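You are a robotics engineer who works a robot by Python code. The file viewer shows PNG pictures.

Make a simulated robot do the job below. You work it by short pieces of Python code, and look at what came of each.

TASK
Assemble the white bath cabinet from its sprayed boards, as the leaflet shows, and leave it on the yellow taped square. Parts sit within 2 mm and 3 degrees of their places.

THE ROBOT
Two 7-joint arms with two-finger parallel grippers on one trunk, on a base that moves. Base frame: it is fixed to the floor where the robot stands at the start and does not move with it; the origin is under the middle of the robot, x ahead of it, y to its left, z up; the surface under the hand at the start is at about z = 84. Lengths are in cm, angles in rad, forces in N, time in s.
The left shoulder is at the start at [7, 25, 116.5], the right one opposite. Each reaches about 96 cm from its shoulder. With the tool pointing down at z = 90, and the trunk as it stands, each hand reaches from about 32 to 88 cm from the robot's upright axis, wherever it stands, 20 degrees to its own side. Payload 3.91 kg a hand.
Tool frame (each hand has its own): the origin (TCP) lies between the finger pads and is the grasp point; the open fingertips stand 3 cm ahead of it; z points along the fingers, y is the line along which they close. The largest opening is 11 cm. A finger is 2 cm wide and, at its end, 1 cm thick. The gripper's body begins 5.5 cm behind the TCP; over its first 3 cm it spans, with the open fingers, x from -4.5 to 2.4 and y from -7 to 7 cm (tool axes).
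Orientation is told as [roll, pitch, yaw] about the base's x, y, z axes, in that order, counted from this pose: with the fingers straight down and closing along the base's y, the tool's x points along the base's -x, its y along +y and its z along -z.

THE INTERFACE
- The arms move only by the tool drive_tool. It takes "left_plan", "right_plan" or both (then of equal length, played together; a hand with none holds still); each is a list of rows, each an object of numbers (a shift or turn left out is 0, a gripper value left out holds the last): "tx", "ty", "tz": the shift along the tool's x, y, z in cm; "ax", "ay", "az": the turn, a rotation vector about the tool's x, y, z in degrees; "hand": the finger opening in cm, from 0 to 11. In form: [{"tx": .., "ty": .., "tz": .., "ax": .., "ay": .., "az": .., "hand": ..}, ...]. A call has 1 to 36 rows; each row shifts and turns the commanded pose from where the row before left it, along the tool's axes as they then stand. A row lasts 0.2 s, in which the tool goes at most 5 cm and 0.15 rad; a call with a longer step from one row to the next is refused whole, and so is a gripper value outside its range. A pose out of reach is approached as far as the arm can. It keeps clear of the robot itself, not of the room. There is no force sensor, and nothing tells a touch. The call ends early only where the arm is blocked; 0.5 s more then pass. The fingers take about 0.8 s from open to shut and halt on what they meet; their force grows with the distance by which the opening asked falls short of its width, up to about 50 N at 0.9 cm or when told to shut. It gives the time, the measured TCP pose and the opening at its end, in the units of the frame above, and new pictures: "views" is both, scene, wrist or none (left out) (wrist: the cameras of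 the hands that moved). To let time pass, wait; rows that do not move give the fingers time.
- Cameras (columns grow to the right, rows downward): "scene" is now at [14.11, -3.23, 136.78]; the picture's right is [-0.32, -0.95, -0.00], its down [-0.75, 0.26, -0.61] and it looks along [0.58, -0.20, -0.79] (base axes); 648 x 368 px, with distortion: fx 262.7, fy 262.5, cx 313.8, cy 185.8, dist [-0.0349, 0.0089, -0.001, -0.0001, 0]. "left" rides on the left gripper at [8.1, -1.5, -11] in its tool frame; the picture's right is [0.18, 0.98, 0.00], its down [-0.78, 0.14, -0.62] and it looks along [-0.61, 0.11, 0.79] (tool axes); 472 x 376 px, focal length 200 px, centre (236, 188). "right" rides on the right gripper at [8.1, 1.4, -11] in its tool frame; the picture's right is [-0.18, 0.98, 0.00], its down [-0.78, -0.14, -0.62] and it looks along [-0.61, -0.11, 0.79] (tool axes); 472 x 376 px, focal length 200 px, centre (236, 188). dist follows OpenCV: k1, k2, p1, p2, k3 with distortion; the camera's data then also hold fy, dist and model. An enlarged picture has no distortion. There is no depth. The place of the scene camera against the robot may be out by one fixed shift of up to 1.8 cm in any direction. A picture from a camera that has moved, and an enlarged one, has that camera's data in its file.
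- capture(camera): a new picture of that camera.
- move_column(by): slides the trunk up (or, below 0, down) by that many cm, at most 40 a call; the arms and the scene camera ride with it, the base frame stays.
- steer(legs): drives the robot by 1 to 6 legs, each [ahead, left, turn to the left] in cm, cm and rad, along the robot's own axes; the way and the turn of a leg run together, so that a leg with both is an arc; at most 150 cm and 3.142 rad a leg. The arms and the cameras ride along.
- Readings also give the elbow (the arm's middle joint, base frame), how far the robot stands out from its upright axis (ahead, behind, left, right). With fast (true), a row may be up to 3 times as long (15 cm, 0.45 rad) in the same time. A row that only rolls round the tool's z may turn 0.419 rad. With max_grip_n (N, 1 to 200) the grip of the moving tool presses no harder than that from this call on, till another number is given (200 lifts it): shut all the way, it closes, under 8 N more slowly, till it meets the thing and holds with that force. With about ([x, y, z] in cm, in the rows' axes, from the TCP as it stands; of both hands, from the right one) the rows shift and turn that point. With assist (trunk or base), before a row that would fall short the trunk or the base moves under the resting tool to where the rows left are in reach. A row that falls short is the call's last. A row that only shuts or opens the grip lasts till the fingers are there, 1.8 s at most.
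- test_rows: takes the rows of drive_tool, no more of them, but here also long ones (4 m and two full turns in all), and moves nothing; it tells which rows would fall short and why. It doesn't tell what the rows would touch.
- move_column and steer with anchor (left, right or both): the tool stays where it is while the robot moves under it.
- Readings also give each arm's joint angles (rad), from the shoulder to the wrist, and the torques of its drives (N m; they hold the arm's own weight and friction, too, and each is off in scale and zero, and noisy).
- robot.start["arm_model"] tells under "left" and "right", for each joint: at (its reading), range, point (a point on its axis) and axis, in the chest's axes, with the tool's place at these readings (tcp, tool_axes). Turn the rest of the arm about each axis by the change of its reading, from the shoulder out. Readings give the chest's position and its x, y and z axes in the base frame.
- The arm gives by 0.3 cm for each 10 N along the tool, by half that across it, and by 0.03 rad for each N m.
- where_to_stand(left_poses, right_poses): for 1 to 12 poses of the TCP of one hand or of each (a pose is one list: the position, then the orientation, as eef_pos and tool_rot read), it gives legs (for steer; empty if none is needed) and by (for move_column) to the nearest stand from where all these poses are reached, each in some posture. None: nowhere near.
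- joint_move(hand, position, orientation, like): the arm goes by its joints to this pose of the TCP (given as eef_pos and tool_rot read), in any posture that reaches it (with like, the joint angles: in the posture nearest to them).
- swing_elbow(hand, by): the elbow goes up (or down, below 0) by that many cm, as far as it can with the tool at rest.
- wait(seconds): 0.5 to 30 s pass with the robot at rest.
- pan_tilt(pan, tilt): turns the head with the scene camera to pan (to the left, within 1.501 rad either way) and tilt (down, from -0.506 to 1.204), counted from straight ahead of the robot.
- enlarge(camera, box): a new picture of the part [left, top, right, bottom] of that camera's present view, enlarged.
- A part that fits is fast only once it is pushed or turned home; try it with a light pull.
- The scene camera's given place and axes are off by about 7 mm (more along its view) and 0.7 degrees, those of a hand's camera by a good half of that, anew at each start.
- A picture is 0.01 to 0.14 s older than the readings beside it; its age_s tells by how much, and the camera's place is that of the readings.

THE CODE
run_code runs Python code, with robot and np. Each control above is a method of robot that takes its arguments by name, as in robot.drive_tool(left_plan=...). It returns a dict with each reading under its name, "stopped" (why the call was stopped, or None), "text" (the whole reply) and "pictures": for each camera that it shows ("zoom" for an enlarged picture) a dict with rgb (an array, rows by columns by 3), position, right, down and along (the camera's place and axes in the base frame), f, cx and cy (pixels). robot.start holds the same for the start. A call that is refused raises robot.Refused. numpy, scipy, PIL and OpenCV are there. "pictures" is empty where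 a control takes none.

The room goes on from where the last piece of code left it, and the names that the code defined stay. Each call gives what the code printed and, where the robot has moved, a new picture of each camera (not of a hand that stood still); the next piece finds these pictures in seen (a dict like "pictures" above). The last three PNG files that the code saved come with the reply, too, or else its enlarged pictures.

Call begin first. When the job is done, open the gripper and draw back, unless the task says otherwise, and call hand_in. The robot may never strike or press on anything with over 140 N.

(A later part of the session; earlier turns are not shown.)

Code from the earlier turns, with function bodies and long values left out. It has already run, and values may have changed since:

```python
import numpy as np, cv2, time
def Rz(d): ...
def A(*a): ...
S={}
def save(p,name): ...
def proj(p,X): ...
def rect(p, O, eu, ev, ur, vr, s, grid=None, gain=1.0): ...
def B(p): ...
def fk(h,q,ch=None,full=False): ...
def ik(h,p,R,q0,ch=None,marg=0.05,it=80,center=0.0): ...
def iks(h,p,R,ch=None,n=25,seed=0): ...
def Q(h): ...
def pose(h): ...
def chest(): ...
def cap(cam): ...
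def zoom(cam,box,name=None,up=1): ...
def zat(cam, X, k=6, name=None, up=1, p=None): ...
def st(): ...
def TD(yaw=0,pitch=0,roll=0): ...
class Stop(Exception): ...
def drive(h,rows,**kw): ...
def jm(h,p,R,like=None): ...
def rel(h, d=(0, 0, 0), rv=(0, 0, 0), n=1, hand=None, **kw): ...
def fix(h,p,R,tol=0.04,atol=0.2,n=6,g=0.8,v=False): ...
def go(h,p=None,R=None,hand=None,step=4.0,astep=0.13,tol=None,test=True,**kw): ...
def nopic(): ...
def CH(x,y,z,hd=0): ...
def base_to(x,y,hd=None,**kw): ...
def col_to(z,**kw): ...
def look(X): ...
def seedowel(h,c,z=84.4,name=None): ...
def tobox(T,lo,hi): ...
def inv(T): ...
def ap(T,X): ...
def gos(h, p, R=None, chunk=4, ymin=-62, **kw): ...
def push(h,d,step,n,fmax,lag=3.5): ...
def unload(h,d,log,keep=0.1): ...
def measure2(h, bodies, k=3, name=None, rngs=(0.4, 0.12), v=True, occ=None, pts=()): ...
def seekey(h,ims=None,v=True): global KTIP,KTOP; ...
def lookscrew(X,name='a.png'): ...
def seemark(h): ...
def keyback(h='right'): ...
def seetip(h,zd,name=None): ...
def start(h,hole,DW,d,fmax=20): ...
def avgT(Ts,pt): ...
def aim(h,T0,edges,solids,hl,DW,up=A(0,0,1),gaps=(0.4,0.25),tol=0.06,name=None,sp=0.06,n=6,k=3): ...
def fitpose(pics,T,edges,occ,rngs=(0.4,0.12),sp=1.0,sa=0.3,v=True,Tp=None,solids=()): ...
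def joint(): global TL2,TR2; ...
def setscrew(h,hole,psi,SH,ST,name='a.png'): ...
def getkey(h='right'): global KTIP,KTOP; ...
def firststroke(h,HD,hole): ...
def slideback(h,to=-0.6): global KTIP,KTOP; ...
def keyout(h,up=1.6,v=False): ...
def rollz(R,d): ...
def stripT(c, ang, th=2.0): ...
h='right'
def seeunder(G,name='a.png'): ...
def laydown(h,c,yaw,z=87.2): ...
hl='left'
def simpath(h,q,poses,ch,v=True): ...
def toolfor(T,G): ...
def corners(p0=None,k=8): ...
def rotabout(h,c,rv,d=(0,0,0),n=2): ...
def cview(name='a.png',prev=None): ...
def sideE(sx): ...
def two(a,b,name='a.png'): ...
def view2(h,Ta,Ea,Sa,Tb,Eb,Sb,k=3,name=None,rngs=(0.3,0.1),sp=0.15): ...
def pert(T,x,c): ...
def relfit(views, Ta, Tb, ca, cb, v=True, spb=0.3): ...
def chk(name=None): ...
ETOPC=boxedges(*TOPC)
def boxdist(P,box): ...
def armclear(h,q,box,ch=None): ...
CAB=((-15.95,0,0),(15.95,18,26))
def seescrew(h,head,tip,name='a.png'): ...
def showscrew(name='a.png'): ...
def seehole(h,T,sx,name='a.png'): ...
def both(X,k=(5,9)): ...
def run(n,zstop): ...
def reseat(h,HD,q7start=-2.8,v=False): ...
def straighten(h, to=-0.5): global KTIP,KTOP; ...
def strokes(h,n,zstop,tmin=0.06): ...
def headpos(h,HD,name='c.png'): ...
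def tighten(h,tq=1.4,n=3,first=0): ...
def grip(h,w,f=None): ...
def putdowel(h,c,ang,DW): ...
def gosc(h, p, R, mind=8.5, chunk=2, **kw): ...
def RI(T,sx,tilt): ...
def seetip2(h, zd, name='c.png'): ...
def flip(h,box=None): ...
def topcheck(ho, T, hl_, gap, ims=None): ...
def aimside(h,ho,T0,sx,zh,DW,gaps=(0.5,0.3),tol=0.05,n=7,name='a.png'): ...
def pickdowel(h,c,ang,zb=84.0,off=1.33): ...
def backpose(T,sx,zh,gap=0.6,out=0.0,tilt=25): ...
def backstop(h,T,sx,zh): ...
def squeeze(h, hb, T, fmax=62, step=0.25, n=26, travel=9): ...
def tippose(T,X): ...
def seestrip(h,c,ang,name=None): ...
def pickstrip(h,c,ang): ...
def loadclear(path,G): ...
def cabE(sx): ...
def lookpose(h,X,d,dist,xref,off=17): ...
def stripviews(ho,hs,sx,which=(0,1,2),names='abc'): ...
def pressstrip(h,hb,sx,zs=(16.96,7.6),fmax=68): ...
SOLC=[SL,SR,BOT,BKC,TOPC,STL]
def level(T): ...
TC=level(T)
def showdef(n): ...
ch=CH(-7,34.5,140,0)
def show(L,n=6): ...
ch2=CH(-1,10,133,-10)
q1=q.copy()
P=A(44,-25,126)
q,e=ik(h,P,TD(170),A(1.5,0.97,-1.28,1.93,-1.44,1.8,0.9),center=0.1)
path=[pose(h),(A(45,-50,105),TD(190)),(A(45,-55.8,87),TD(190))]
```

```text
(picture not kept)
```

```python
nopic()
def pickdowel2(h,c,ang,zb=84.0,off=1.33):
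    R=TD(ang+180); gos(h,A(c[0],c[1],zb+7)-1.6*R[:,0],R,hand=2.4)
    c,a,L,_=seedowel(h,c,zb+0.4,name='b.png'); a=ang+((a-ang+90)%180-90); R=TD(a+180); print('dowel',c.round(2),round(a,1),round(L,2))
    if abs(a-ang)>15 or not 2.6<L<3.5: raise Stop('odd dowel')
    T=A(c[0],c[1],zb+3.07)-off*R[:,0]
    go(h,T+A(0,0,0.6),R,step=2); fix(h,T,R,tol=0.07,atol=0.5); rel(h,(0,0,-0.17))
    w=grip(h,0); pg,Rg=cap(h)['tool']; print('grip',w,'z',pg[2].round(2))
    if not 0.45<w<0.85: raise Stop('no dowel')
    go(h,T+A(0,0,6),R,step=2)
    return seetip2(h,max(2.6,0.5*(pg[2]-zb-0.4)+0.5*2.62))[0]
base_to(-2,12,-10); col_to(134)
gos(h,A(44,-50,105),TD(190)); print(B(S['right_elbow']).round(0))
DW=pickdowel2(h,(44.99,-55.82),9.9); print(DW); st()
```

```text
[  8. -53. 133.]
dowel [ 45.02 -55.8 ] 9.8 3.14
grip 0.62 z 87.1
tip x 2.87 y 0.04 skew -0.5
[2.87       0.04240763 2.65908109]
left [ 47.51  34.91 130.18] rpy [-0.1  0.  92. ] open 10.96 q [ 1.7   1.13 -1.27  2.14 -1.29  1.89 -0.3 ] elb [ 33.  67. 137.]
right [ 43.71 -56.1   92.93] rpy [-1.000e-01  1.000e-01 -1.701e+02] open 0.62 q [ 1.28  1.19 -1.76  1.3  -1.55  1.1  -0.23] elb [ 11. -52. 129.]
base [ -1.6  12.6 -10. ] chestz 134.09 t 3943.2
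at 3943 s; pictures: scene, right, left, n.png, b.png, c.png
```

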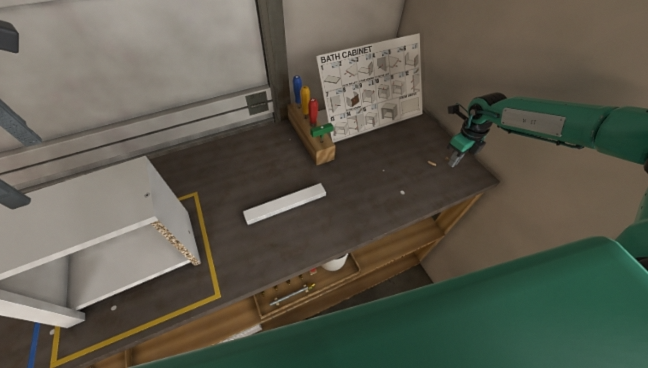

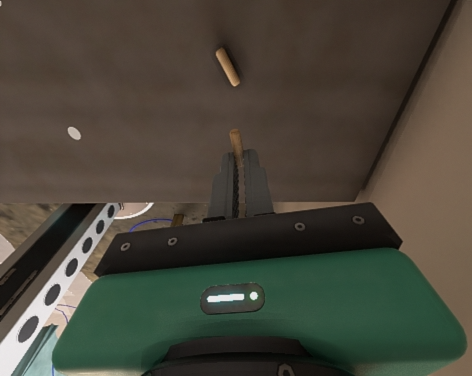

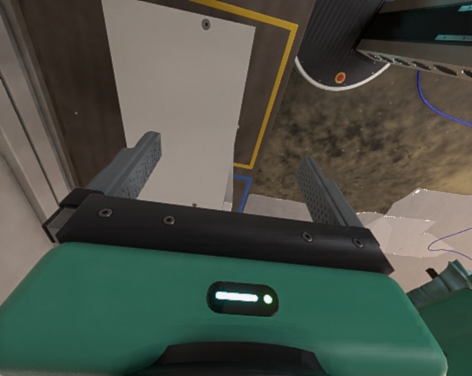

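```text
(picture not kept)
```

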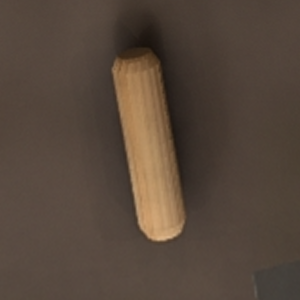

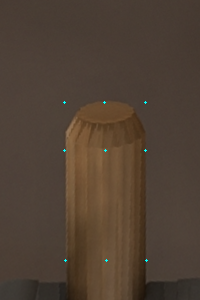

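```python
nopic()
gos(h,A(42,-50,106),TD(185)); gos(h,A(42,-34,114),TD(175))
base_to(-7,34.5,0); col_to(140); st()
gos(hl,A(42,58,132),TD(40)); gos(hl,A(46,42,130),TD(0)); st()
(T,),p=measure2(hl,[(TC,ETOPC,SOLC,0.4,1.0)],name='a.png'); T=level(T); print(T[0].round(2),np.degrees(np.arctan2(T[1][1,1],T[1][0,1])))
```

```text
left [ 37.48  65.12 135.78] rpy [  0.   -0.2 102.2] open 10.96 q [ 1.7   1.13 -1.27  2.14 -1.3   1.88 -0.3 ] elb [ 18.  95. 143.]
right [ 44.19  -3.84 119.79] rpy [-1.000e-01  0.000e+00 -1.748e+02] open 0.62 q [ 1.59  1.23 -1.63  1.98 -1.58  1.53  0.67] elb [ 16. -28. 141.]
base [-6.9 34.3  0.4] chestz 140.05 t 3950.7
left [ 46.18  41.73 130.02] rpy [0.1 0.1 0.1] open 10.96 q [ 1.61  0.5  -1.38  1.84 -1.48  1.77 -1.79] elb [ 36.  77. 142.]
right [ 44.05  -3.92 119.8 ] rpy [-1.000e-01  0.000e+00 -1.748e+02] open 0.62 q [ 1.58  1.23 -1.61  1.99 -1.58  1.54  0.67] elb [ 15. -28. 140.]
base [-6.9 34.3  0.4] chestz 139.86 t 3956.7
fit shift [-0.01  0.04  0.12] turn [-0.02  0.28 -0.1 ] -Y-Z:117/0.004 -Y+Z:127/0.005 +Y+Z:35/0.002 -X+Z:30/0.003 +X+Z:30/0.003
[45.97 42.42 84.  ] 2.224173342527916
at 3957 s; pictures: scene, right, left, n.png, a.png
```

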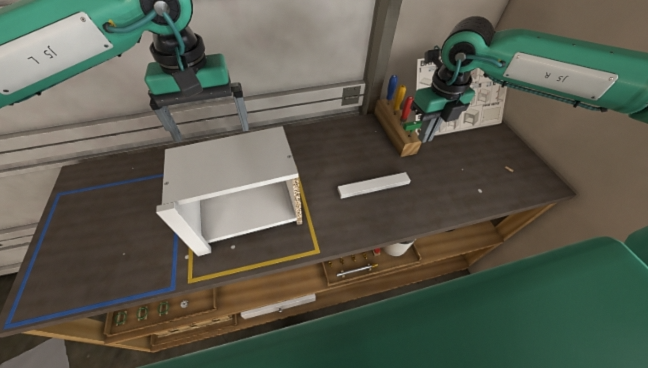

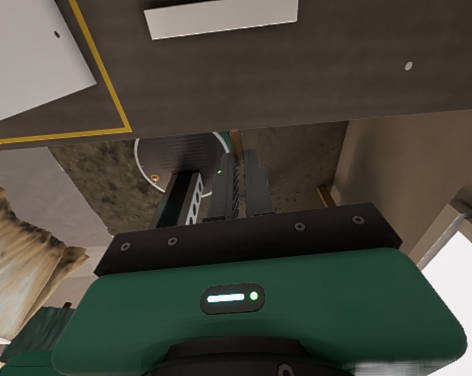

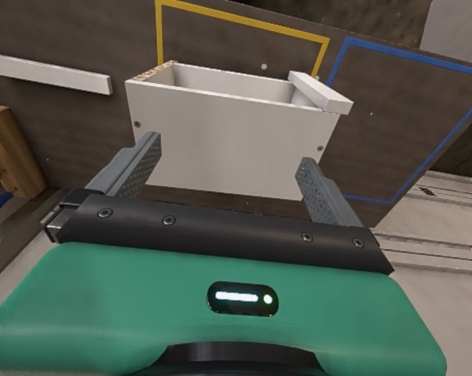

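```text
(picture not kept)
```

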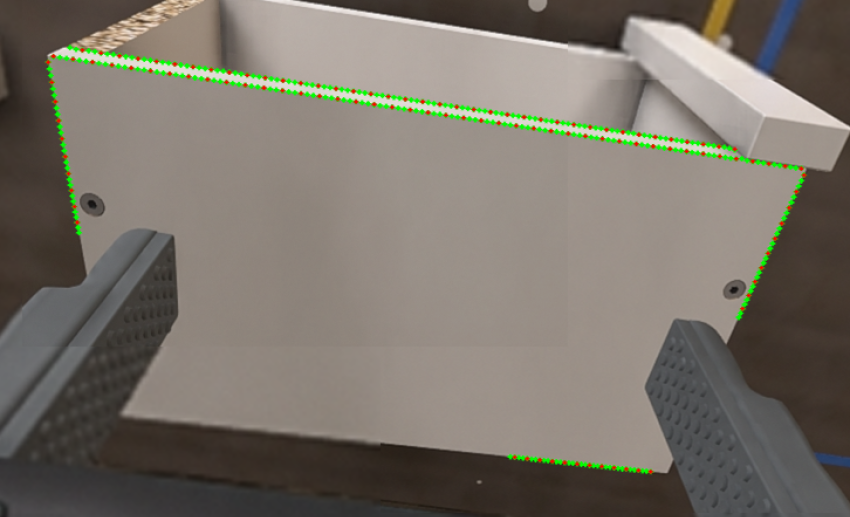

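```python
nopic()
TC=T; sx=1; zh=7.6
DW,sk=seetip2(h,DW[2])
R=RI(TC,sx,26)@Rz(-sk); P=ap(TC,(sx*15.15,-0.8,zh))-R@DW
pre=P-R[:,2]*9-TC[1][:,1]*2+A(0,0,3)
simpath(h,Q(h),[pose(h),(pre,R),(P,R)],chest())
gos(h,pre,R); go(h,P-TC[1][:,1]*1.5,R,step=2); st()
z=zat(h,ap(TC,(15.15,0,zh)),3,'a.png')
```

```text
tip x 2.87 y 0.04 skew 0.0
[41.3 16.6 99.8] [ 0.6   0.97 -1.14  1.72 -0.92  0.82 -0.01] marg 0.53 err 0.00
[43.  24.8 92.8] [ 0.58  0.72 -1.17  1.54 -1.04  0.76 -0.  ] marg 0.84 err 0.00
left [ 46.09  41.79 129.95] rpy [0.1 0.1 0.1] open 10.96 q [ 1.61  0.5  -1.38  1.84 -1.48  1.77 -1.79] elb [ 36.  77. 142.]
right [41.42 24.39 92.98] rpy [-6.40e+01  1.00e-01 -1.78e+02] open 0.62 q [ 0.77  0.79 -1.49  1.6  -0.76  0.6  -0.16] elb [ 21. -18. 119.]
base [-6.9 34.3  0.4] chestz 139.96 t 3962.3
at 3962 s; pictures: scene, right, n.png, c.png, a.png
```

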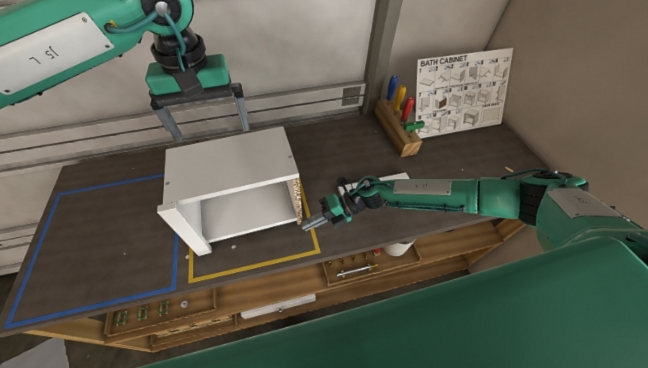

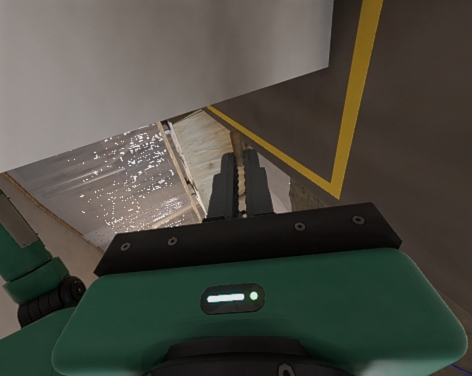

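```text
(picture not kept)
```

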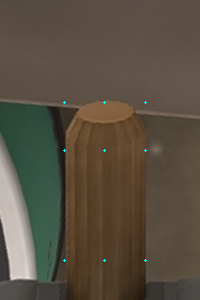

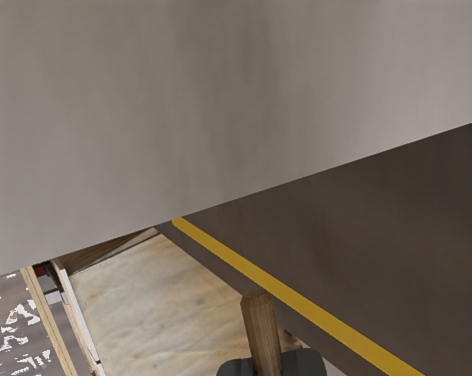

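```python
nopic()
Pt=ap(TC,(sx*12,2.5,29)); go(hl,Pt+A(0,0,5),TD(0),hand=0); go(hl,Pt+A(0,0,0.8),TD(0),step=2); fix(hl,Pt+A(0,0,0.5),TD(0),tol=0.15,atol=0.6,n=2)
logp=push(hl,(0,0,-1),0.3,12,42)
z=zat(hl,ap(TC,(15.15,0,12)),4); im=rect(z,ap(TC,(15.15,0,0)),TC[1][:,0],-TC[1][:,2],(-2,2),(-24,-1),30); 
for zz in (7.6,16.96): cv2.drawMarker(im,(60,int((24-zz)*30)),(255,0,0),cv2.MARKER_CROSS,10,1)
save(im,'a.png'); save(z['rgb'],'b.png'); st()
```

```text
push 0.29/2 0.62/4 0.64/5 0.64/12 0.64/18 0.64/27 0.65/33 0.65/34 0.65/40 0.65/49
left [ 48.84  30.45 112.95] rpy [-0.1 -0.2  0.1] open 0.02 q [ 1.4   0.22 -1.56  1.57 -1.74  1.54 -1.79] elb [ 39.  66. 133.]
right [41.4  24.57 93.22] rpy [ -64.     0.2 -177.5] open 0.62 q [ 0.77  0.78 -1.48  1.58 -0.76  0.62 -0.16] elb [ 21. -18. 119.]
base [-6.9 34.3  0.4] chestz 140.11 t 3970.3
at 3970 s; pictures: scene, left, n.png, a.png, b.png
```

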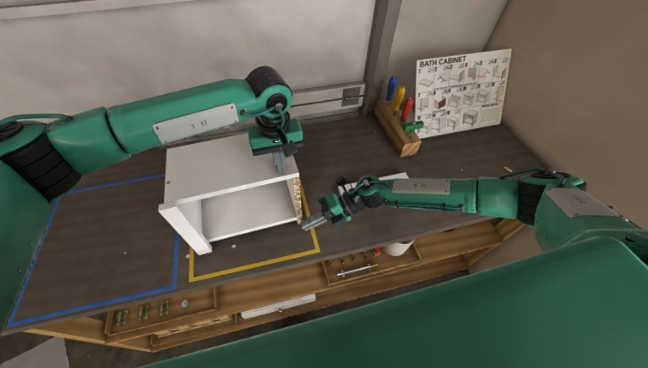

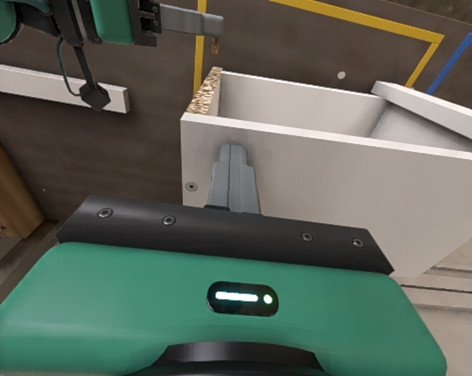

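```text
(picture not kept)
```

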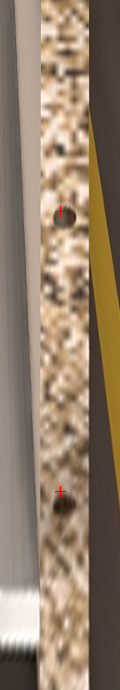

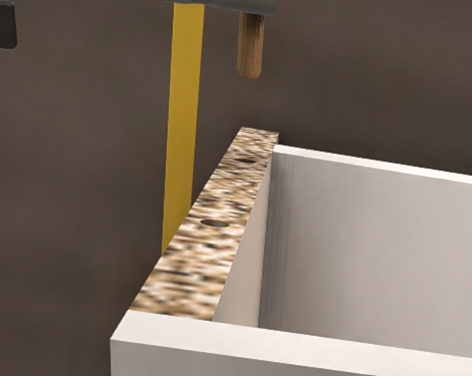

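```python
nopic()
go(h,P,R,step=1)
T=aimside(h,hl,TC,sx,zh,DW,tol=0.065)
save(zat(h,ap(TC,(15.15,0,zh)),5)['rgb'],'b.png')
```

```text
fit shift [ 0.12 -0.04 -0.23] turn [-0.   -0.07  0.  ] +X-Z:20/0.001 +X-Y:81/0.002
aim own [-0.25  0.69  0.08] top -0.04 sk 0.0 -0.86 -> dX -0.05 dZ 0.18
aim own [-0.21  0.51 -0.17] top -0.01 sk 0.5 -1.00 -> dX -0.00 dZ -0.06
aim own [-0.2   0.29 -0.18] top 0.04 sk 0.0 -1.07 -> dX 0.04 dZ -0.06
aim own [-0.2   0.31 -0.02] top -0.02 sk 1.0 -1.20 -> dX -0.03 dZ 0.06
aim own [-0.16  0.24 -0.12] top 0.08 sk 0.0 -1.15 -> dX 0.08 dZ 0.00
aim own [-0.16  0.24 -0.11] top 0.08 sk 0.0 -1.17 -> dX 0.08 dZ 0.01
aim own [-0.25  0.35 -0.13] top -0.05 sk 0.5 -1.09 -> dX -0.05 dZ -0.03
at 3975 s; pictures: scene, right, n.png, a.png, b.png
```

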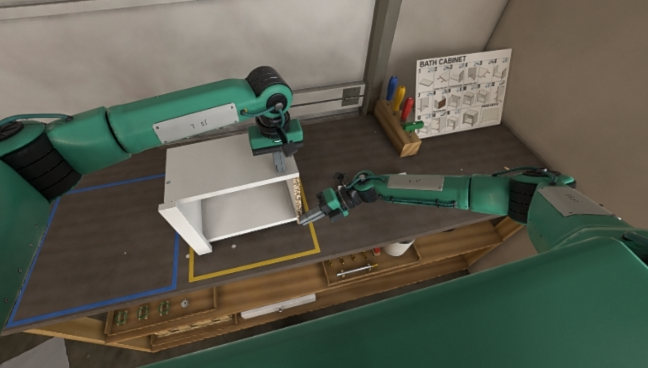

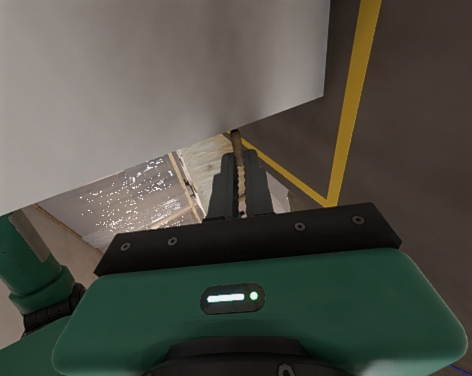

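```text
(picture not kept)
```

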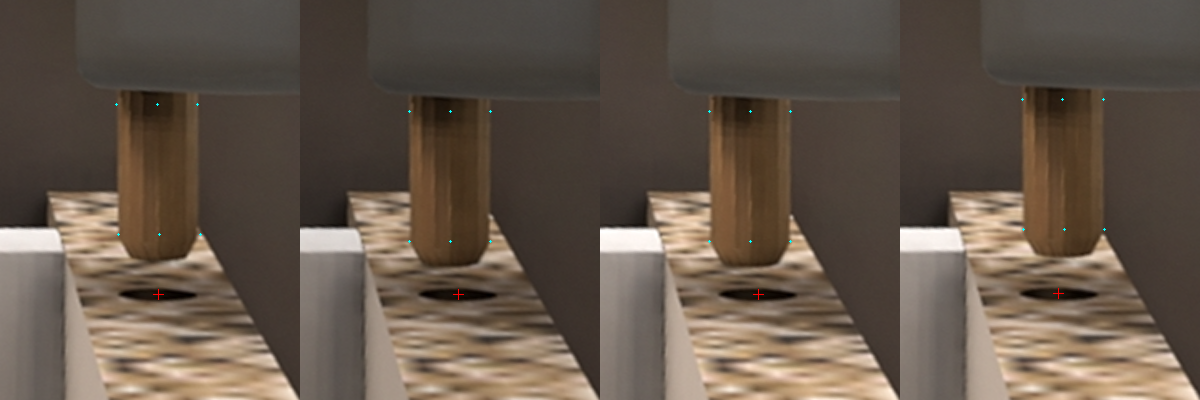

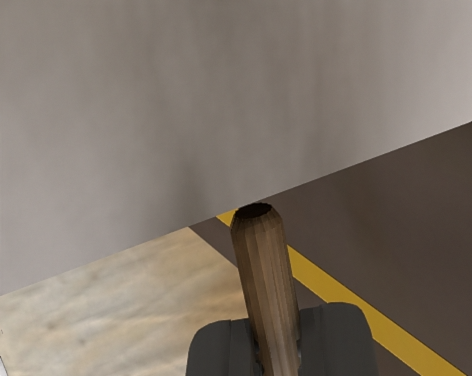

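```python
nopic()
dep=start(h,ap(T,(sx*15.15,0,zh)),DW,TC[1][:,1],fmax=14)
save(zat(hl,ap(TC,(15.15,-1,zh)),6)['rgb'],'a.png'); save(zat(h,ap(TC,(15.15,0,zh)),5)['rgb'],'b.png')
```

```text
push 0.17/1 0.41/0 0.52/3 0.75/7 0.94/11 0.98/15
depth 0.66
at 3978 s; pictures: scene, right, n.png, a.png, b.png
```

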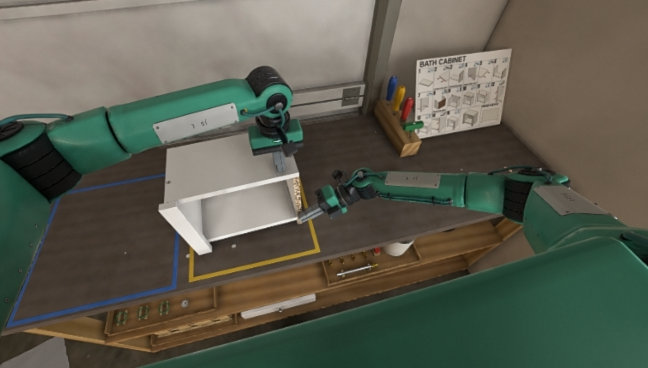

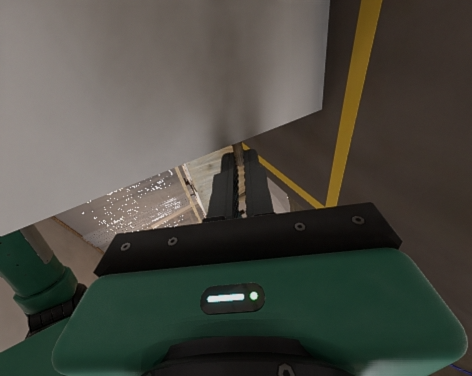

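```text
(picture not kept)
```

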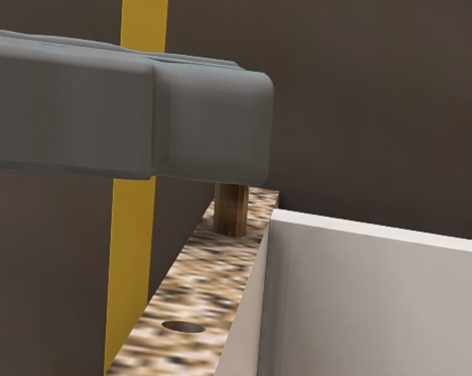

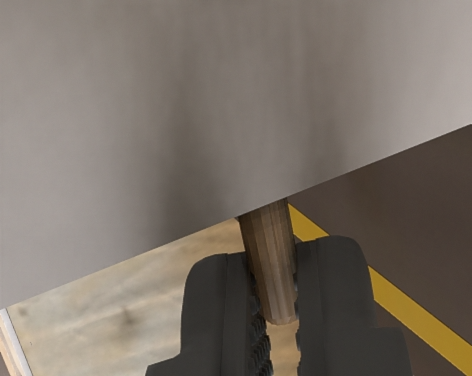

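```python
nopic()
drive(h,[dict(hand=1.0),dict(),dict()]); drive(h,[dict(hand=2.4),dict()])
Rr=pose(h)[1]; rel(h,-Rr[:,2]*3,n=3); rel(h,-Rr[:,2]*6+A(0,0,2),n=3)
save(zat(hl,ap(TC,(15.15,-1,zh)),6)['rgb'],'a.png')
unload(hl,(0,0,-1),logp); rel(hl,(0,0,4),n=3); gos(hl,A(44,48,130),TD(20))
gos(h,A(42,4,112),TD(180,0,0)); gos(h,A(44,-3,120),TD(185)); st()
```

```text
left [ 43.94  47.67 129.96] rpy [ 0.1  0.2 19.9] open 0.02 q [ 1.6   0.66 -1.37  1.97 -1.46  1.76 -1.48] elb [ 32.  82. 142.]
right [ 43.86  -3.12 120.09] rpy [-4.00e-01 -1.00e-01 -1.75e+02] open 2.41 q [ 1.68  1.22 -1.73  2.   -1.56  1.5   0.7 ] elb [ 16. -28. 142.]
base [-6.9 34.3  0.4] chestz 140.57 t 3992.4
at 3992 s; pictures: scene, right, left, n.png, a.png
```

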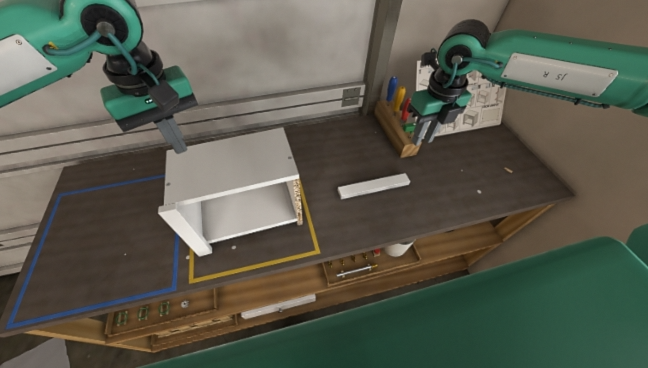

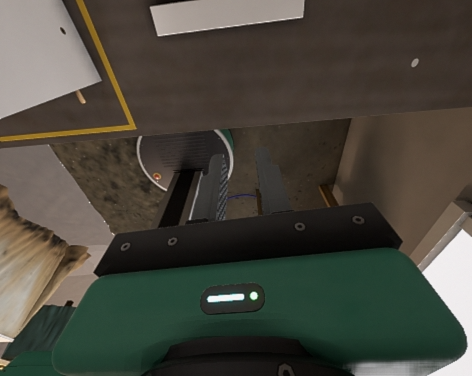

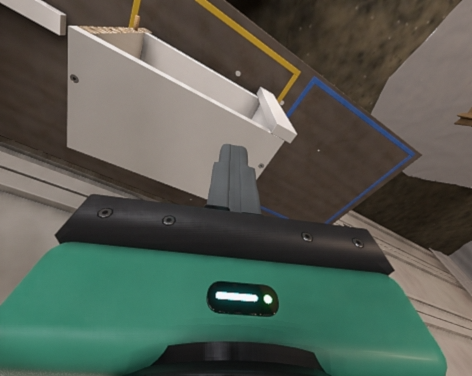

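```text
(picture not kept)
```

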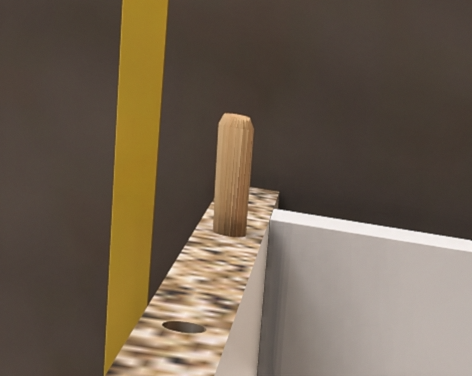

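```python
nopic()
base_to(-2,12,-10); col_to(134)
gos(h,A(46,-50,105),TD(200)); print(B(S['right_elbow']).round(0))
DW=pickdowel2(h,(49.72,-55.03),30); print(DW); st()
```

```text
[ 10. -53. 133.]
dowel [ 49.71 -55.05] 29.5 3.11
grip 0.63 z 87.12
tip x 2.82 y 0.04 skew 0.0
[2.82       0.045      2.66781416]
left [ 50.54  15.42 123.44] rpy [0.1 0.1 9.4] open 0.02 q [ 1.6   0.66 -1.37  1.97 -1.46  1.76 -1.48] elb [ 45.  52. 135.]
right [ 48.55 -55.78  92.8 ] rpy [ 1.000e-01 -4.000e-01 -1.504e+02] open 0.63 q [ 1.33  1.04 -1.8   1.15 -1.51  1.12 -0.58] elb [ 15. -51. 128.]
base [ -2.3  11.5 -10.2] chestz 133.82 t 4007.8
at 4008 s; pictures: scene, right, left, n.png, b.png, c.png
```

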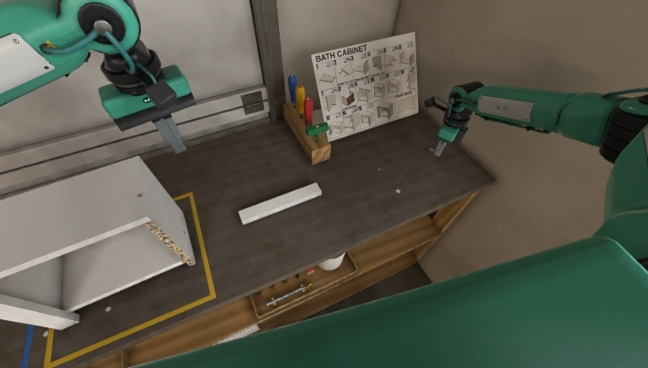

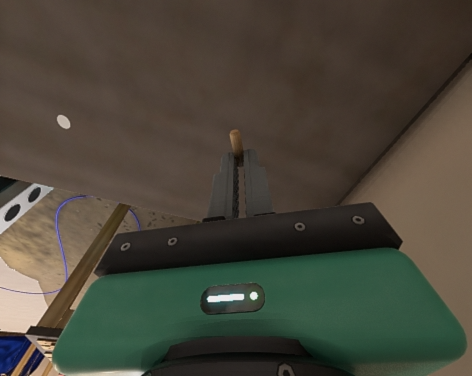

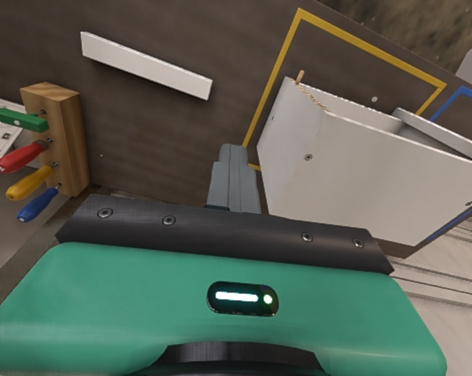

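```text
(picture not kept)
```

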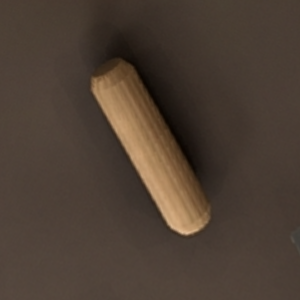

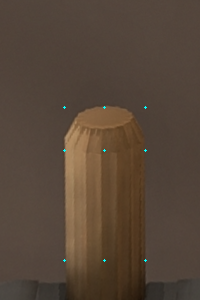

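```python
nopic()
z=zoom('scene',[305,25,425,145],'b.png',up=2)
gos(h,A(44,-50,106),TD(195)); gos(h,A(42,-34,114),TD(175))
base_to(-7,34.5,0); col_to(140)
gos(hl,A(46,42,130),TD(0))
(T,),p=measure2(hl,[(TC,ETOPC,SOLC,0.4,1.0)]); T=level(T); print(T[0].round(2),np.degrees(np.arctan2(T[1][1,1],T[1][0,1]))); TC=T
zh=16.96; DW,sk=seetip2(h,DW[2])
R=RI(TC,sx,26)@Rz(-sk); P=ap(TC,(sx*15.15,-0.8,zh))-R@DW
pre=P-R[:,2]*9-TC[1][:,1]*2+A(0,0,3)
gos(h,pre,R); go(h,P-TC[1][:,1]*1.5,R,step=2)
Pt=ap(TC,(sx*12,2.5,29)); go(hl,Pt+A(0,0,5),TD(0),hand=0); st()
```

```text
fit shift [-0.09 -0.15  0.14] turn [-0.23  0.11  0.03] -Y-Z:117/0.006 -Y+Z:127/0.008 +Y+Z:21/0.004 -X+Z:72/0.006 +X+Z:69/0.002
[45.88 42.27 84.  ] 2.254149326235422
tip x 2.82 y 0.04 skew 0.0
left [ 48.96  30.23 118.08] rpy [-0.2  0.2 -0.3] open 0.02 q [ 1.45  0.22 -1.5   1.61 -1.69  1.61 -1.77] elb [ 40.  66. 136.]
right [ 41.33  24.53 102.16] rpy [ -64.1   -0.2 -177.6] open 0.63 q [ 0.94  0.89 -1.56  1.8  -0.81  0.57  0.04] elb [ 21. -20. 125.]
base [-6.8 34.1  0. ] chestz 140.39 t 4025.2
at 4025 s; pictures: scene, right, left, n.png, b.png, c.png
```

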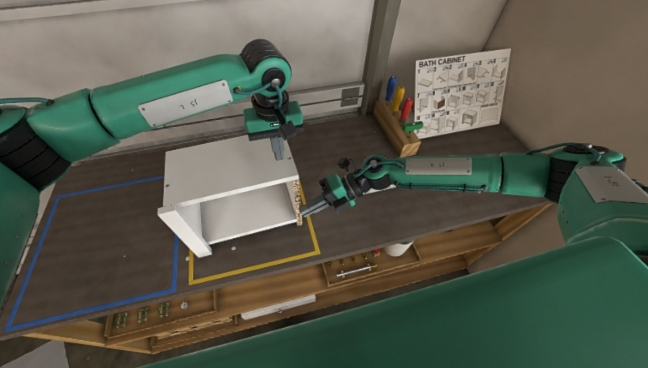

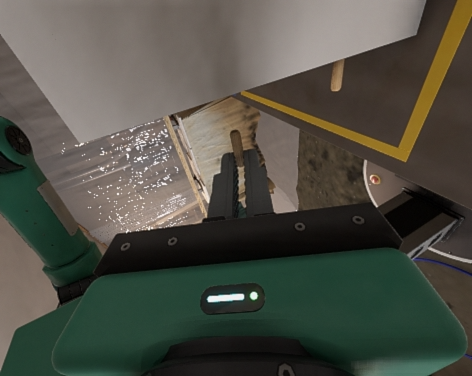

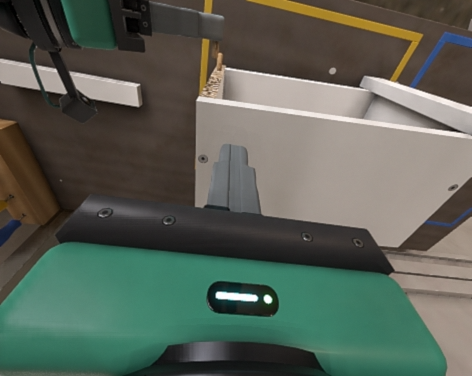

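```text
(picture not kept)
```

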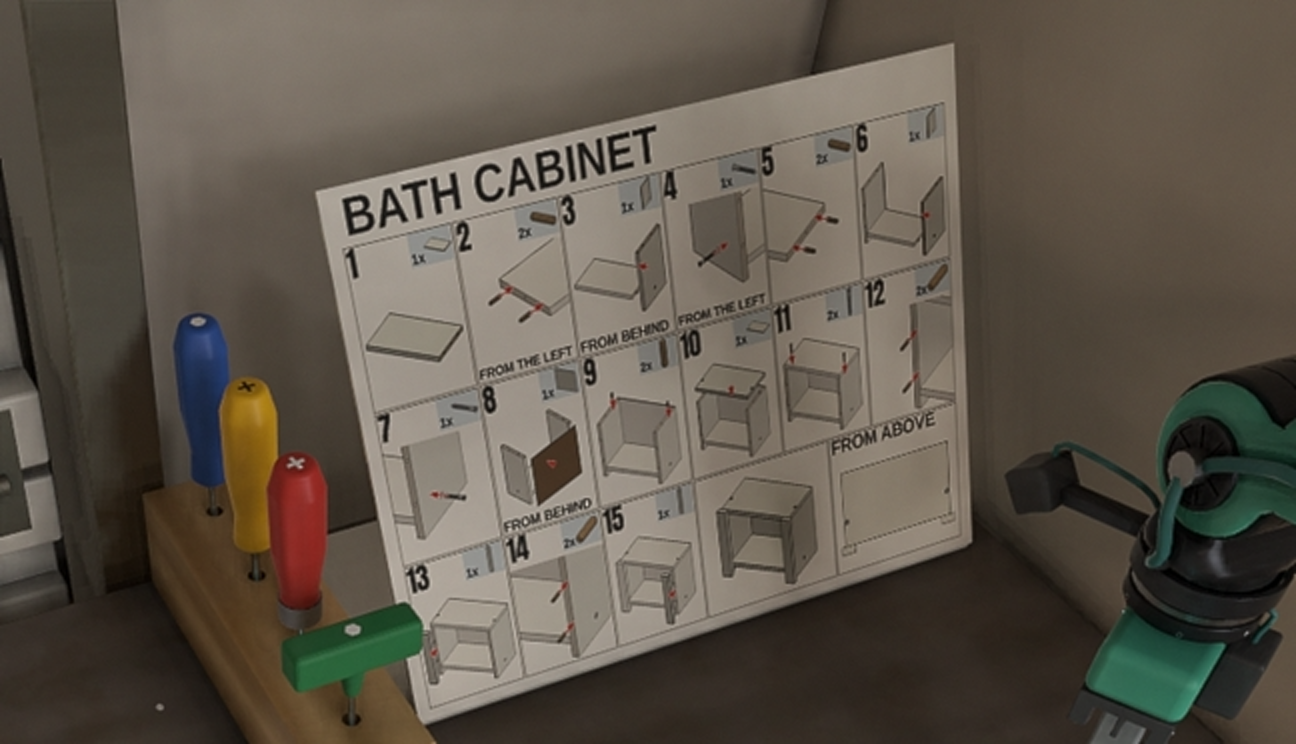

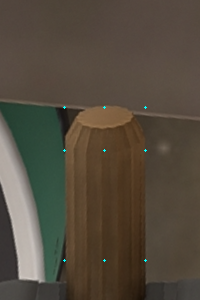

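```python
nopic()
go(hl,Pt+A(0,0,0.8),TD(0),step=2); fix(hl,Pt+A(0,0,0.5),TD(0),tol=0.15,atol=0.6,n=2)
logp=push(hl,(0,0,-1),0.3,12,42)
go(h,P,R,step=1)
T=aimside(h,hl,TC,sx,zh,DW,tol=0.065)
save(zat(h,ap(TC,(15.15,0,zh)),5)['rgb'],'b.png')
```

```text
push 0.19/-0 0.54/1 0.56/6 0.56/12 0.56/19 0.57/24 0.57/32 0.57/36 0.57/44
fit shift [ 0.19  0.05 -0.03] turn [ 0.07 -0.04  0.04] +X-Z:15/0.000 +X-Y:96/0.002 +X+Z:21/0.004 +X-Y:6/0.001
aim own [-0.17  0.78 -0.04] top -0.05 sk 0.0 -0.53 -> dX -0.05 dZ 0.02
aim own [-0.08  0.41  0.04] top -0.29 sk 3.0 -0.87 -> dX -0.28 dZ -0.06
aim own [0.22 0.38 0.08] top 0.37 sk -1.0 -0.75 -> dX 0.35 dZ 0.15
aim own [-0.01  0.29 -0.08] top 0.13 sk -1.0 -0.89 -> dX 0.13 dZ -0.00
aim own [-0.01  0.29 -0.09] top 0.11 sk 0.0 -0.89 -> dX 0.11 dZ -0.03
aim own [-0.15  0.3  -0.01] top -0.03 sk 0.0 -0.89 -> dX -0.03 dZ 0.05
at 4034 s; pictures: scene, right, left, n.png, a.png, b.png
```

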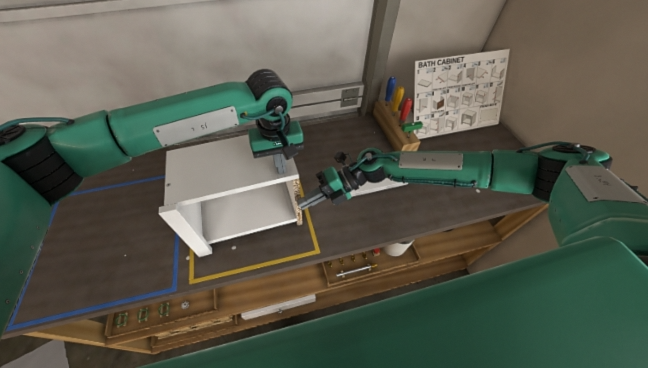

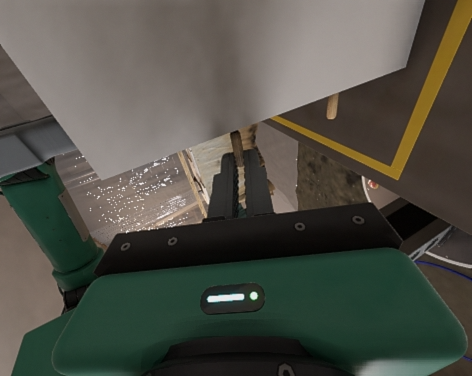

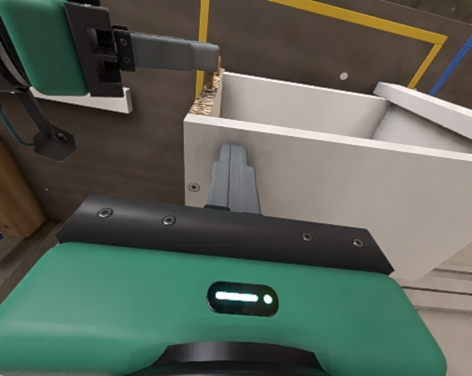

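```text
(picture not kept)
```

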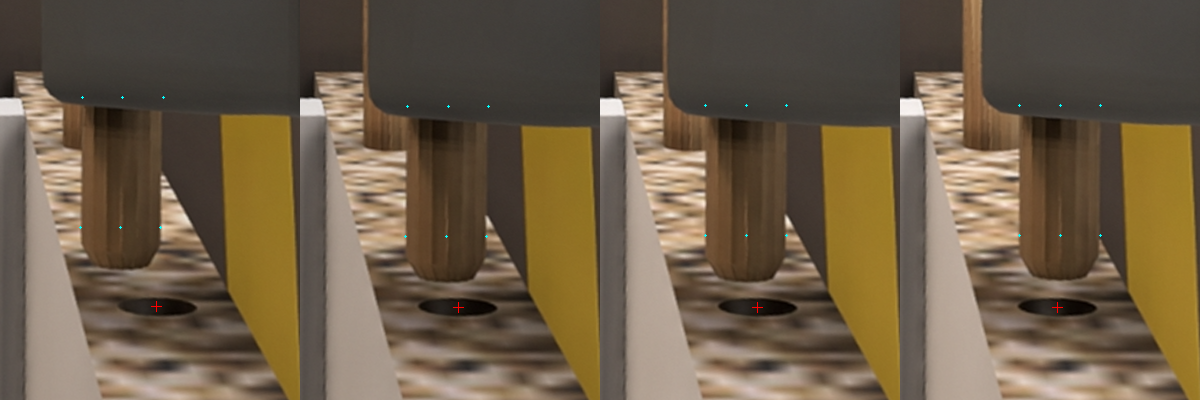

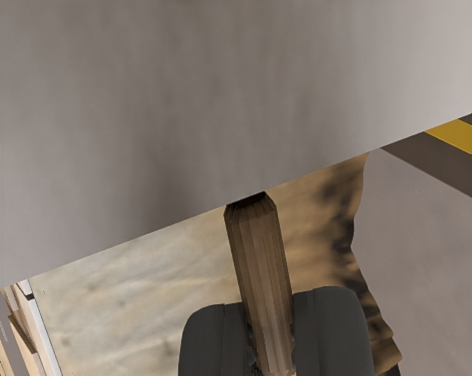

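```python
nopic()
dep=start(h,ap(T,(sx*15.15,0,zh)),DW,TC[1][:,1],fmax=14)
save(zat(hl,ap(TC,(15.15,-1,zh)),6)['rgb'],'a.png'); save(zat(h,ap(TC,(15.15,0,zh)),5)['rgb'],'b.png')
```

```text
push 0.22/1 0.50/0 0.65/3 0.77/7 1.02/8 1.21/10 1.35/16
depth 1.00
at 4039 s; pictures: scene, right, n.png, a.png, b.png
```

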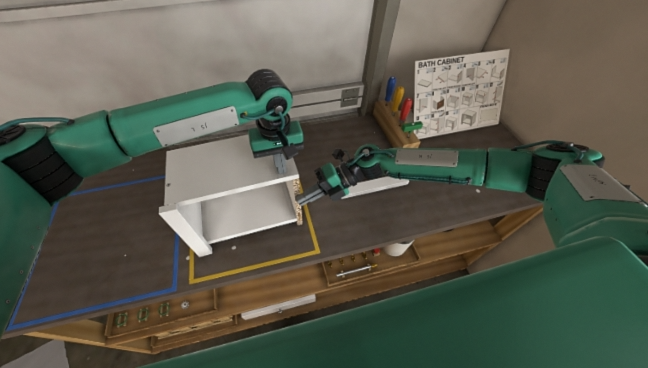

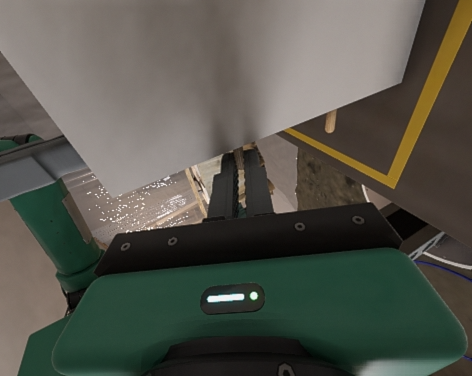

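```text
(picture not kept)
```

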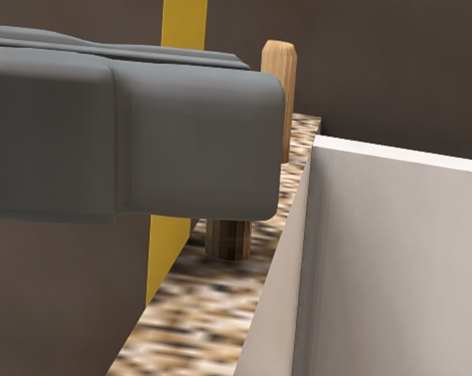

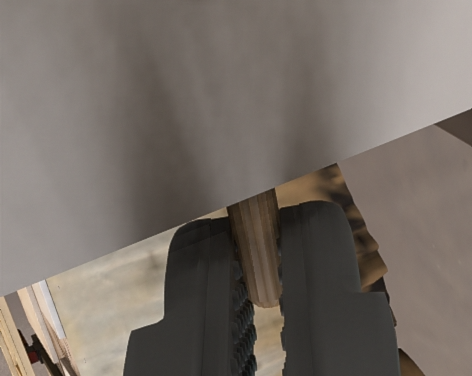

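```python
nopic()
drive(h,[dict(hand=1.0),dict(),dict()]); drive(h,[dict(hand=2.4),dict()])
Rr=pose(h)[1]; rel(h,-Rr[:,2]*3,n=3); rel(h,-Rr[:,2]*7+A(0,0,2),n=3)
save(zat(hl,ap(TC,(15.15,-1,13)),5)['rgb'],'a.png')
unload(hl,(0,0,-1),logp); rel(hl,(0,0,4),n=3); gos(hl,A(42,62,132),TD(0))
gos(h,A(44,6,112),RI(TC,1,40),hand=0); st()
flip(hl,tobox(TC,*CAB))
Pl=A(40,60,128); q,e=ik(hl,Pl,TD(-80),A(1.36,0.97,-1.17,1.98,1.54,-1.83,-0.62),center=0.1); print(q.round(2),e)
jm(hl,Pl,TD(-80),q); st()
```

```text
left [ 41.95  62.1  132.05] rpy [ 0.1  0.1 -0.1] open 0.02 q [ 1.64  1.02 -1.33  2.06 -1.4   1.82 -2.08] elb [ 23.  93. 142.]
right [ 43.6    5.82 112.22] rpy [ -50.1    0.2 -177.6] open 0.0 q [ 1.18  1.24 -1.51  1.85 -0.88  0.96  0.18] elb [ 14. -28. 134.]
base [-6.8 34.1  0. ] chestz 139.79 t 4049.9
flipped [ 2.    1.04 -1.75  2.08  2.09 -0.17  0.82]
[ 1.64  1.01 -1.45  2.14  1.7  -1.71 -0.26] 9.144144997971137e-08
left [ 40.01  59.98 127.92] rpy [ -0.1  -0.1 -80.2] open 0.02 q [ 1.62  1.03 -1.42  2.15  1.7  -1.72 -0.26] elb [ 23.  92. 141.]
right [ 43.62   5.85 112.2 ] rpy [ -50.1    0.2 -177.6] open 0.0 q [ 1.2   1.24 -1.53  1.85 -0.87  0.95  0.17] elb [ 14. -28. 135.]
base [-6.8 34.1  0. ] chestz 139.95 t 4059.8
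at 4060 s; pictures: scene, right, left, n.png, a.png
```

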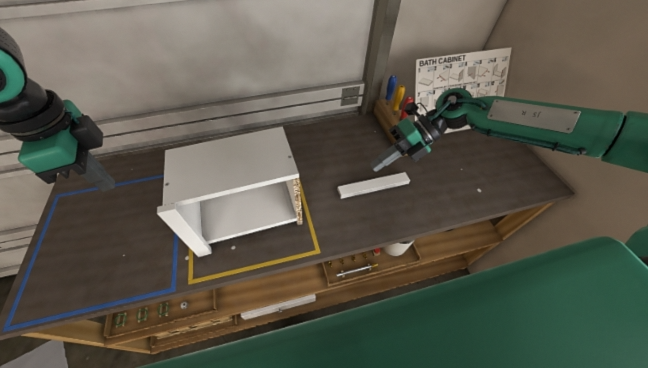

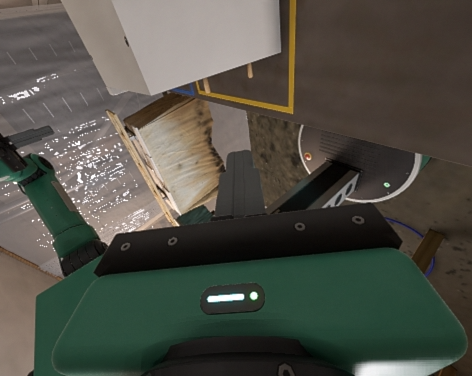

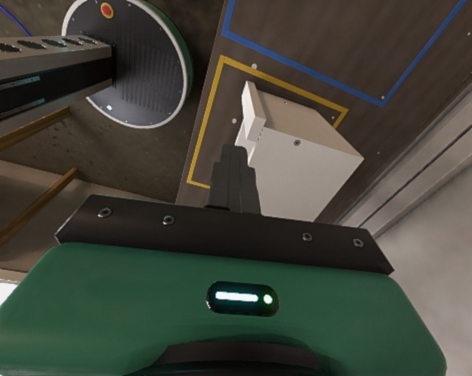

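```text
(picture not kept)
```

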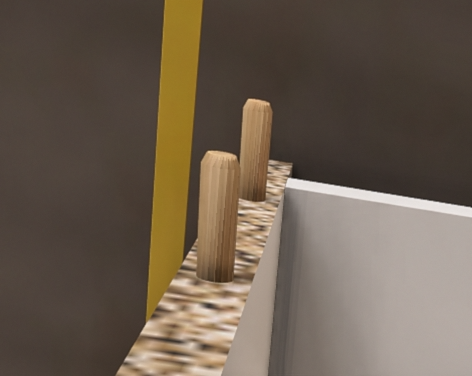

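```python
nopic()
ch=CH(-8,25.5,136,13)
print('left'); 
pathL=[(A(38,63,122),TD(-80)),(A(34,57,112),TD(-150,25)),(A(34,42,104),TD(-178,65)),tippose(TC,(15.15,-6,16.96)),tippose(TC,(15.15,-2,16.96)),tippose(TC,(15.15,-6,7.6)),tippose(TC,(15.15,-1,7.6))]
q,e=ik(hl,*pathL[0],Q(hl),ch,center=0.1); simpath(hl,q,pathL,ch)
print('right')
pathR=[(A(52,10,116),RI(TC,1,40)),backpose(TC,1,16.96,1.5,7),backpose(TC,1,16.96,0.5),backpose(TC,1,7.6,0.5)]
q,e=ik(h,*pathR[0],Q(h),ch,center=0.1)
for k in range(1,4):
    q=simpath(h,q,pathR[k-1:k+1],ch); pts=fk(h,q,ch,True)[2]; print('   elbow',pts[3].round(0),'wrist',pts[5].round(0), boxdist(np.array([pts[3]+(pts[5]-pts[3])*t for t in np.linspace(0,1,10)]),(A(78,-20.5,96),np.eye(3),A(14,4.5,12))).min().round(1))
```

```text
left
[ 34.  57. 112.] [ 1.53  0.88 -1.75  2.31  0.98 -1.51 -1.37] marg 0.21 err 0.00
[ 34.  42. 104.] [ 0.67  0.62 -1.53  2.29 -0.41 -1.47 -1.73] marg 0.13 err 0.00
[ 37.5  26.9 101.2] [ 0.3   0.2  -1.33  1.88 -1.06 -1.19 -1.8 ] marg 0.29 err 0.00
[ 41.5  27.  101.2] [ 0.33  0.17 -1.27  1.8  -1.02 -1.12 -1.8 ] marg 0.57 err 0.00
[37.5 26.9 91.9] [ 0.2   0.18 -1.29  1.64 -1.26 -1.05 -1.57] marg 0.58 err 0.00
[42.5 27.1 91.9] [ 0.26  0.14 -1.25  1.55 -1.21 -0.99 -1.55] marg 0.54 err 0.00
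right
[ 67.3  20.  104.7] [ 0.99  0.7  -1.14  1.08 -0.81  1.04  0.06] marg 0.75 err 0.00
   elbow [ 36. -15. 120.] wrist [ 68.   3. 113.] 16.2
[ 66.   26.3 101.7] [ 0.97  0.59 -1.15  1.07 -0.86  0.95  0.08] marg 1.00 err 0.00
   elbow [ 37. -11. 118.] wrist [ 67.   9. 110.] 20.0
[66.  26.3 92.4] [ 0.88  0.46 -1.11  0.8  -0.84  1.01 -0.14] marg 0.77 err 0.00
   elbow [ 36.  -6. 114.] wrist [ 67.   9. 100.] 21.3
at 4060 s; pictures: n.png
```

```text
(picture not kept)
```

```python
nopic()
base_to(-8,25.5,13); col_to(136); st()
gos(hl,A(36,62,122),TD(-80)); gos(hl,A(34,57,112),TD(-150,25)); gos(hl,A(33,42,104),TD(-178,65)); gos(hl,*tippose(TC,(15.15,-8,16.96)))
gos(h,A(58,12,112),RI(TC,1,32)); gos(h,*backpose(TC,1,16.96,1.8,6)); st()
look(ap(TC,(15,5,12))); p=cap('scene'); save(zat('scene',ap(TC,(15,5,12)),2.5,p=p)['rgb'],'a.png')
```

```text
left [ 31.65  61.4  124.12] rpy [ -0.1  -0.1 -67. ] open 0.02 q [ 1.63  1.02 -1.42  2.15  1.7  -1.72 -0.26] elb [  8.  89. 137.]
right [ 47.63   9.71 108.43] rpy [ -49.8    0.  -164.5] open 0.0 q [ 1.21  1.24 -1.53  1.85 -0.88  0.96  0.18] elb [ 26. -30. 131.]
base [-8.3 25.3 13.3] chestz 135.92 t 4062.8
left [ 35.33  26.93 100.84] rpy [ -1.9  85.  178.1] open 0.02 q [ 0.89  0.15 -2.    1.92 -0.7  -1.76 -1.39] elb [ 22.  63. 110.]
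right [ 67.75  20.69 104.45] rpy [-6.500e+01 -1.000e-01 -1.775e+02] open 0.0 q [ 1.11  0.73 -1.37  1.11 -0.61  0.96 -0.01] elb [ 37. -15. 123.]
base [-8.3 25.3 13.3] chestz 135.95 t 4075.3
at 4076 s; pictures: scene, right, left, n.png, a.png
```

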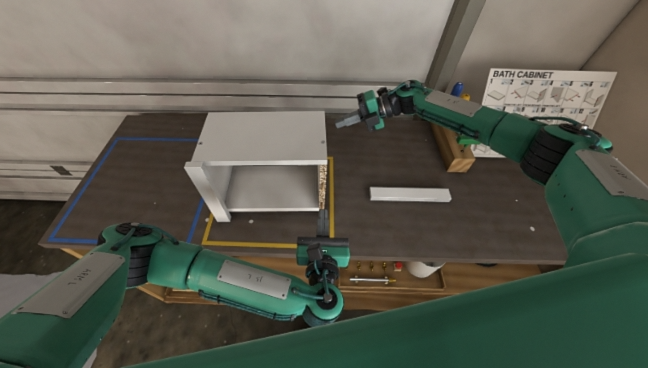

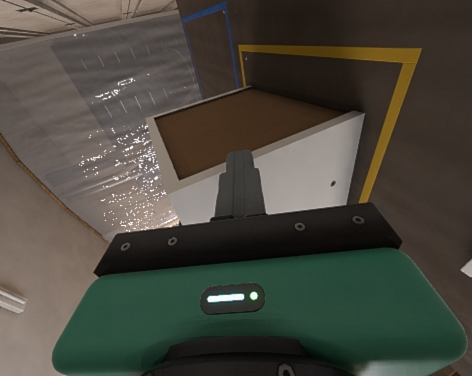

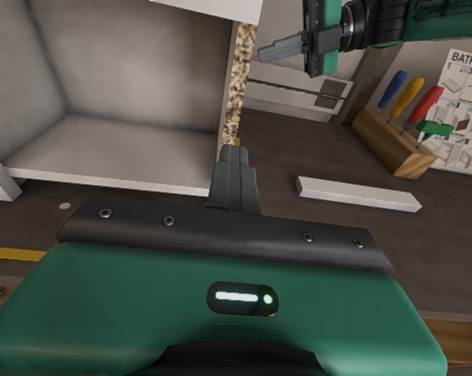

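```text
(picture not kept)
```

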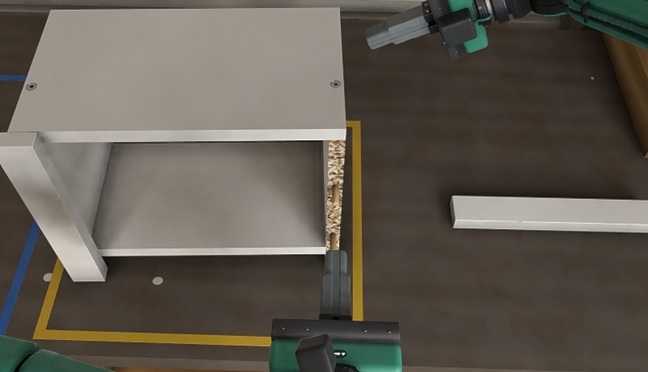

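```python
nopic()
zh=16.96
go(h,*backpose(TC,1,zh,1.6),step=2); backstop(h,TC,1,zh)
go(hl,*tippose(TC,(15.15,-4,zh)),step=2); fix(hl,*tippose(TC,(15.15,-3.0,zh)),tol=0.08,atol=0.5,n=3)
z=zat(hl,ap(TC,(15.15,-2,zh)),4); im=z['rgb'].copy()
for X in (ap(TC,(15.15,0,zh)),ap(TC,(15.15,-2,zh)),ap(z['tool'],(0,0,3))):
    u=proj(z,X); cv2.drawMarker(im,(int(u[0]),int(u[1])),(255,0,0),cv2.MARKER_CROSS,8,1)
save(im,'a.png'); save(zat(h,ap(TC,(15.15,18,zh)),3)['rgb'],'b.png'); print(ap(inv(TC),ap(z['tool'],(0,0,3))).round(2))
```

```text
push 0.27/0 0.07/4
backstop at Y 18.31
[15.1  -2.95 16.93]
at 4083 s; pictures: scene, right, left, n.png, a.png, b.png
```

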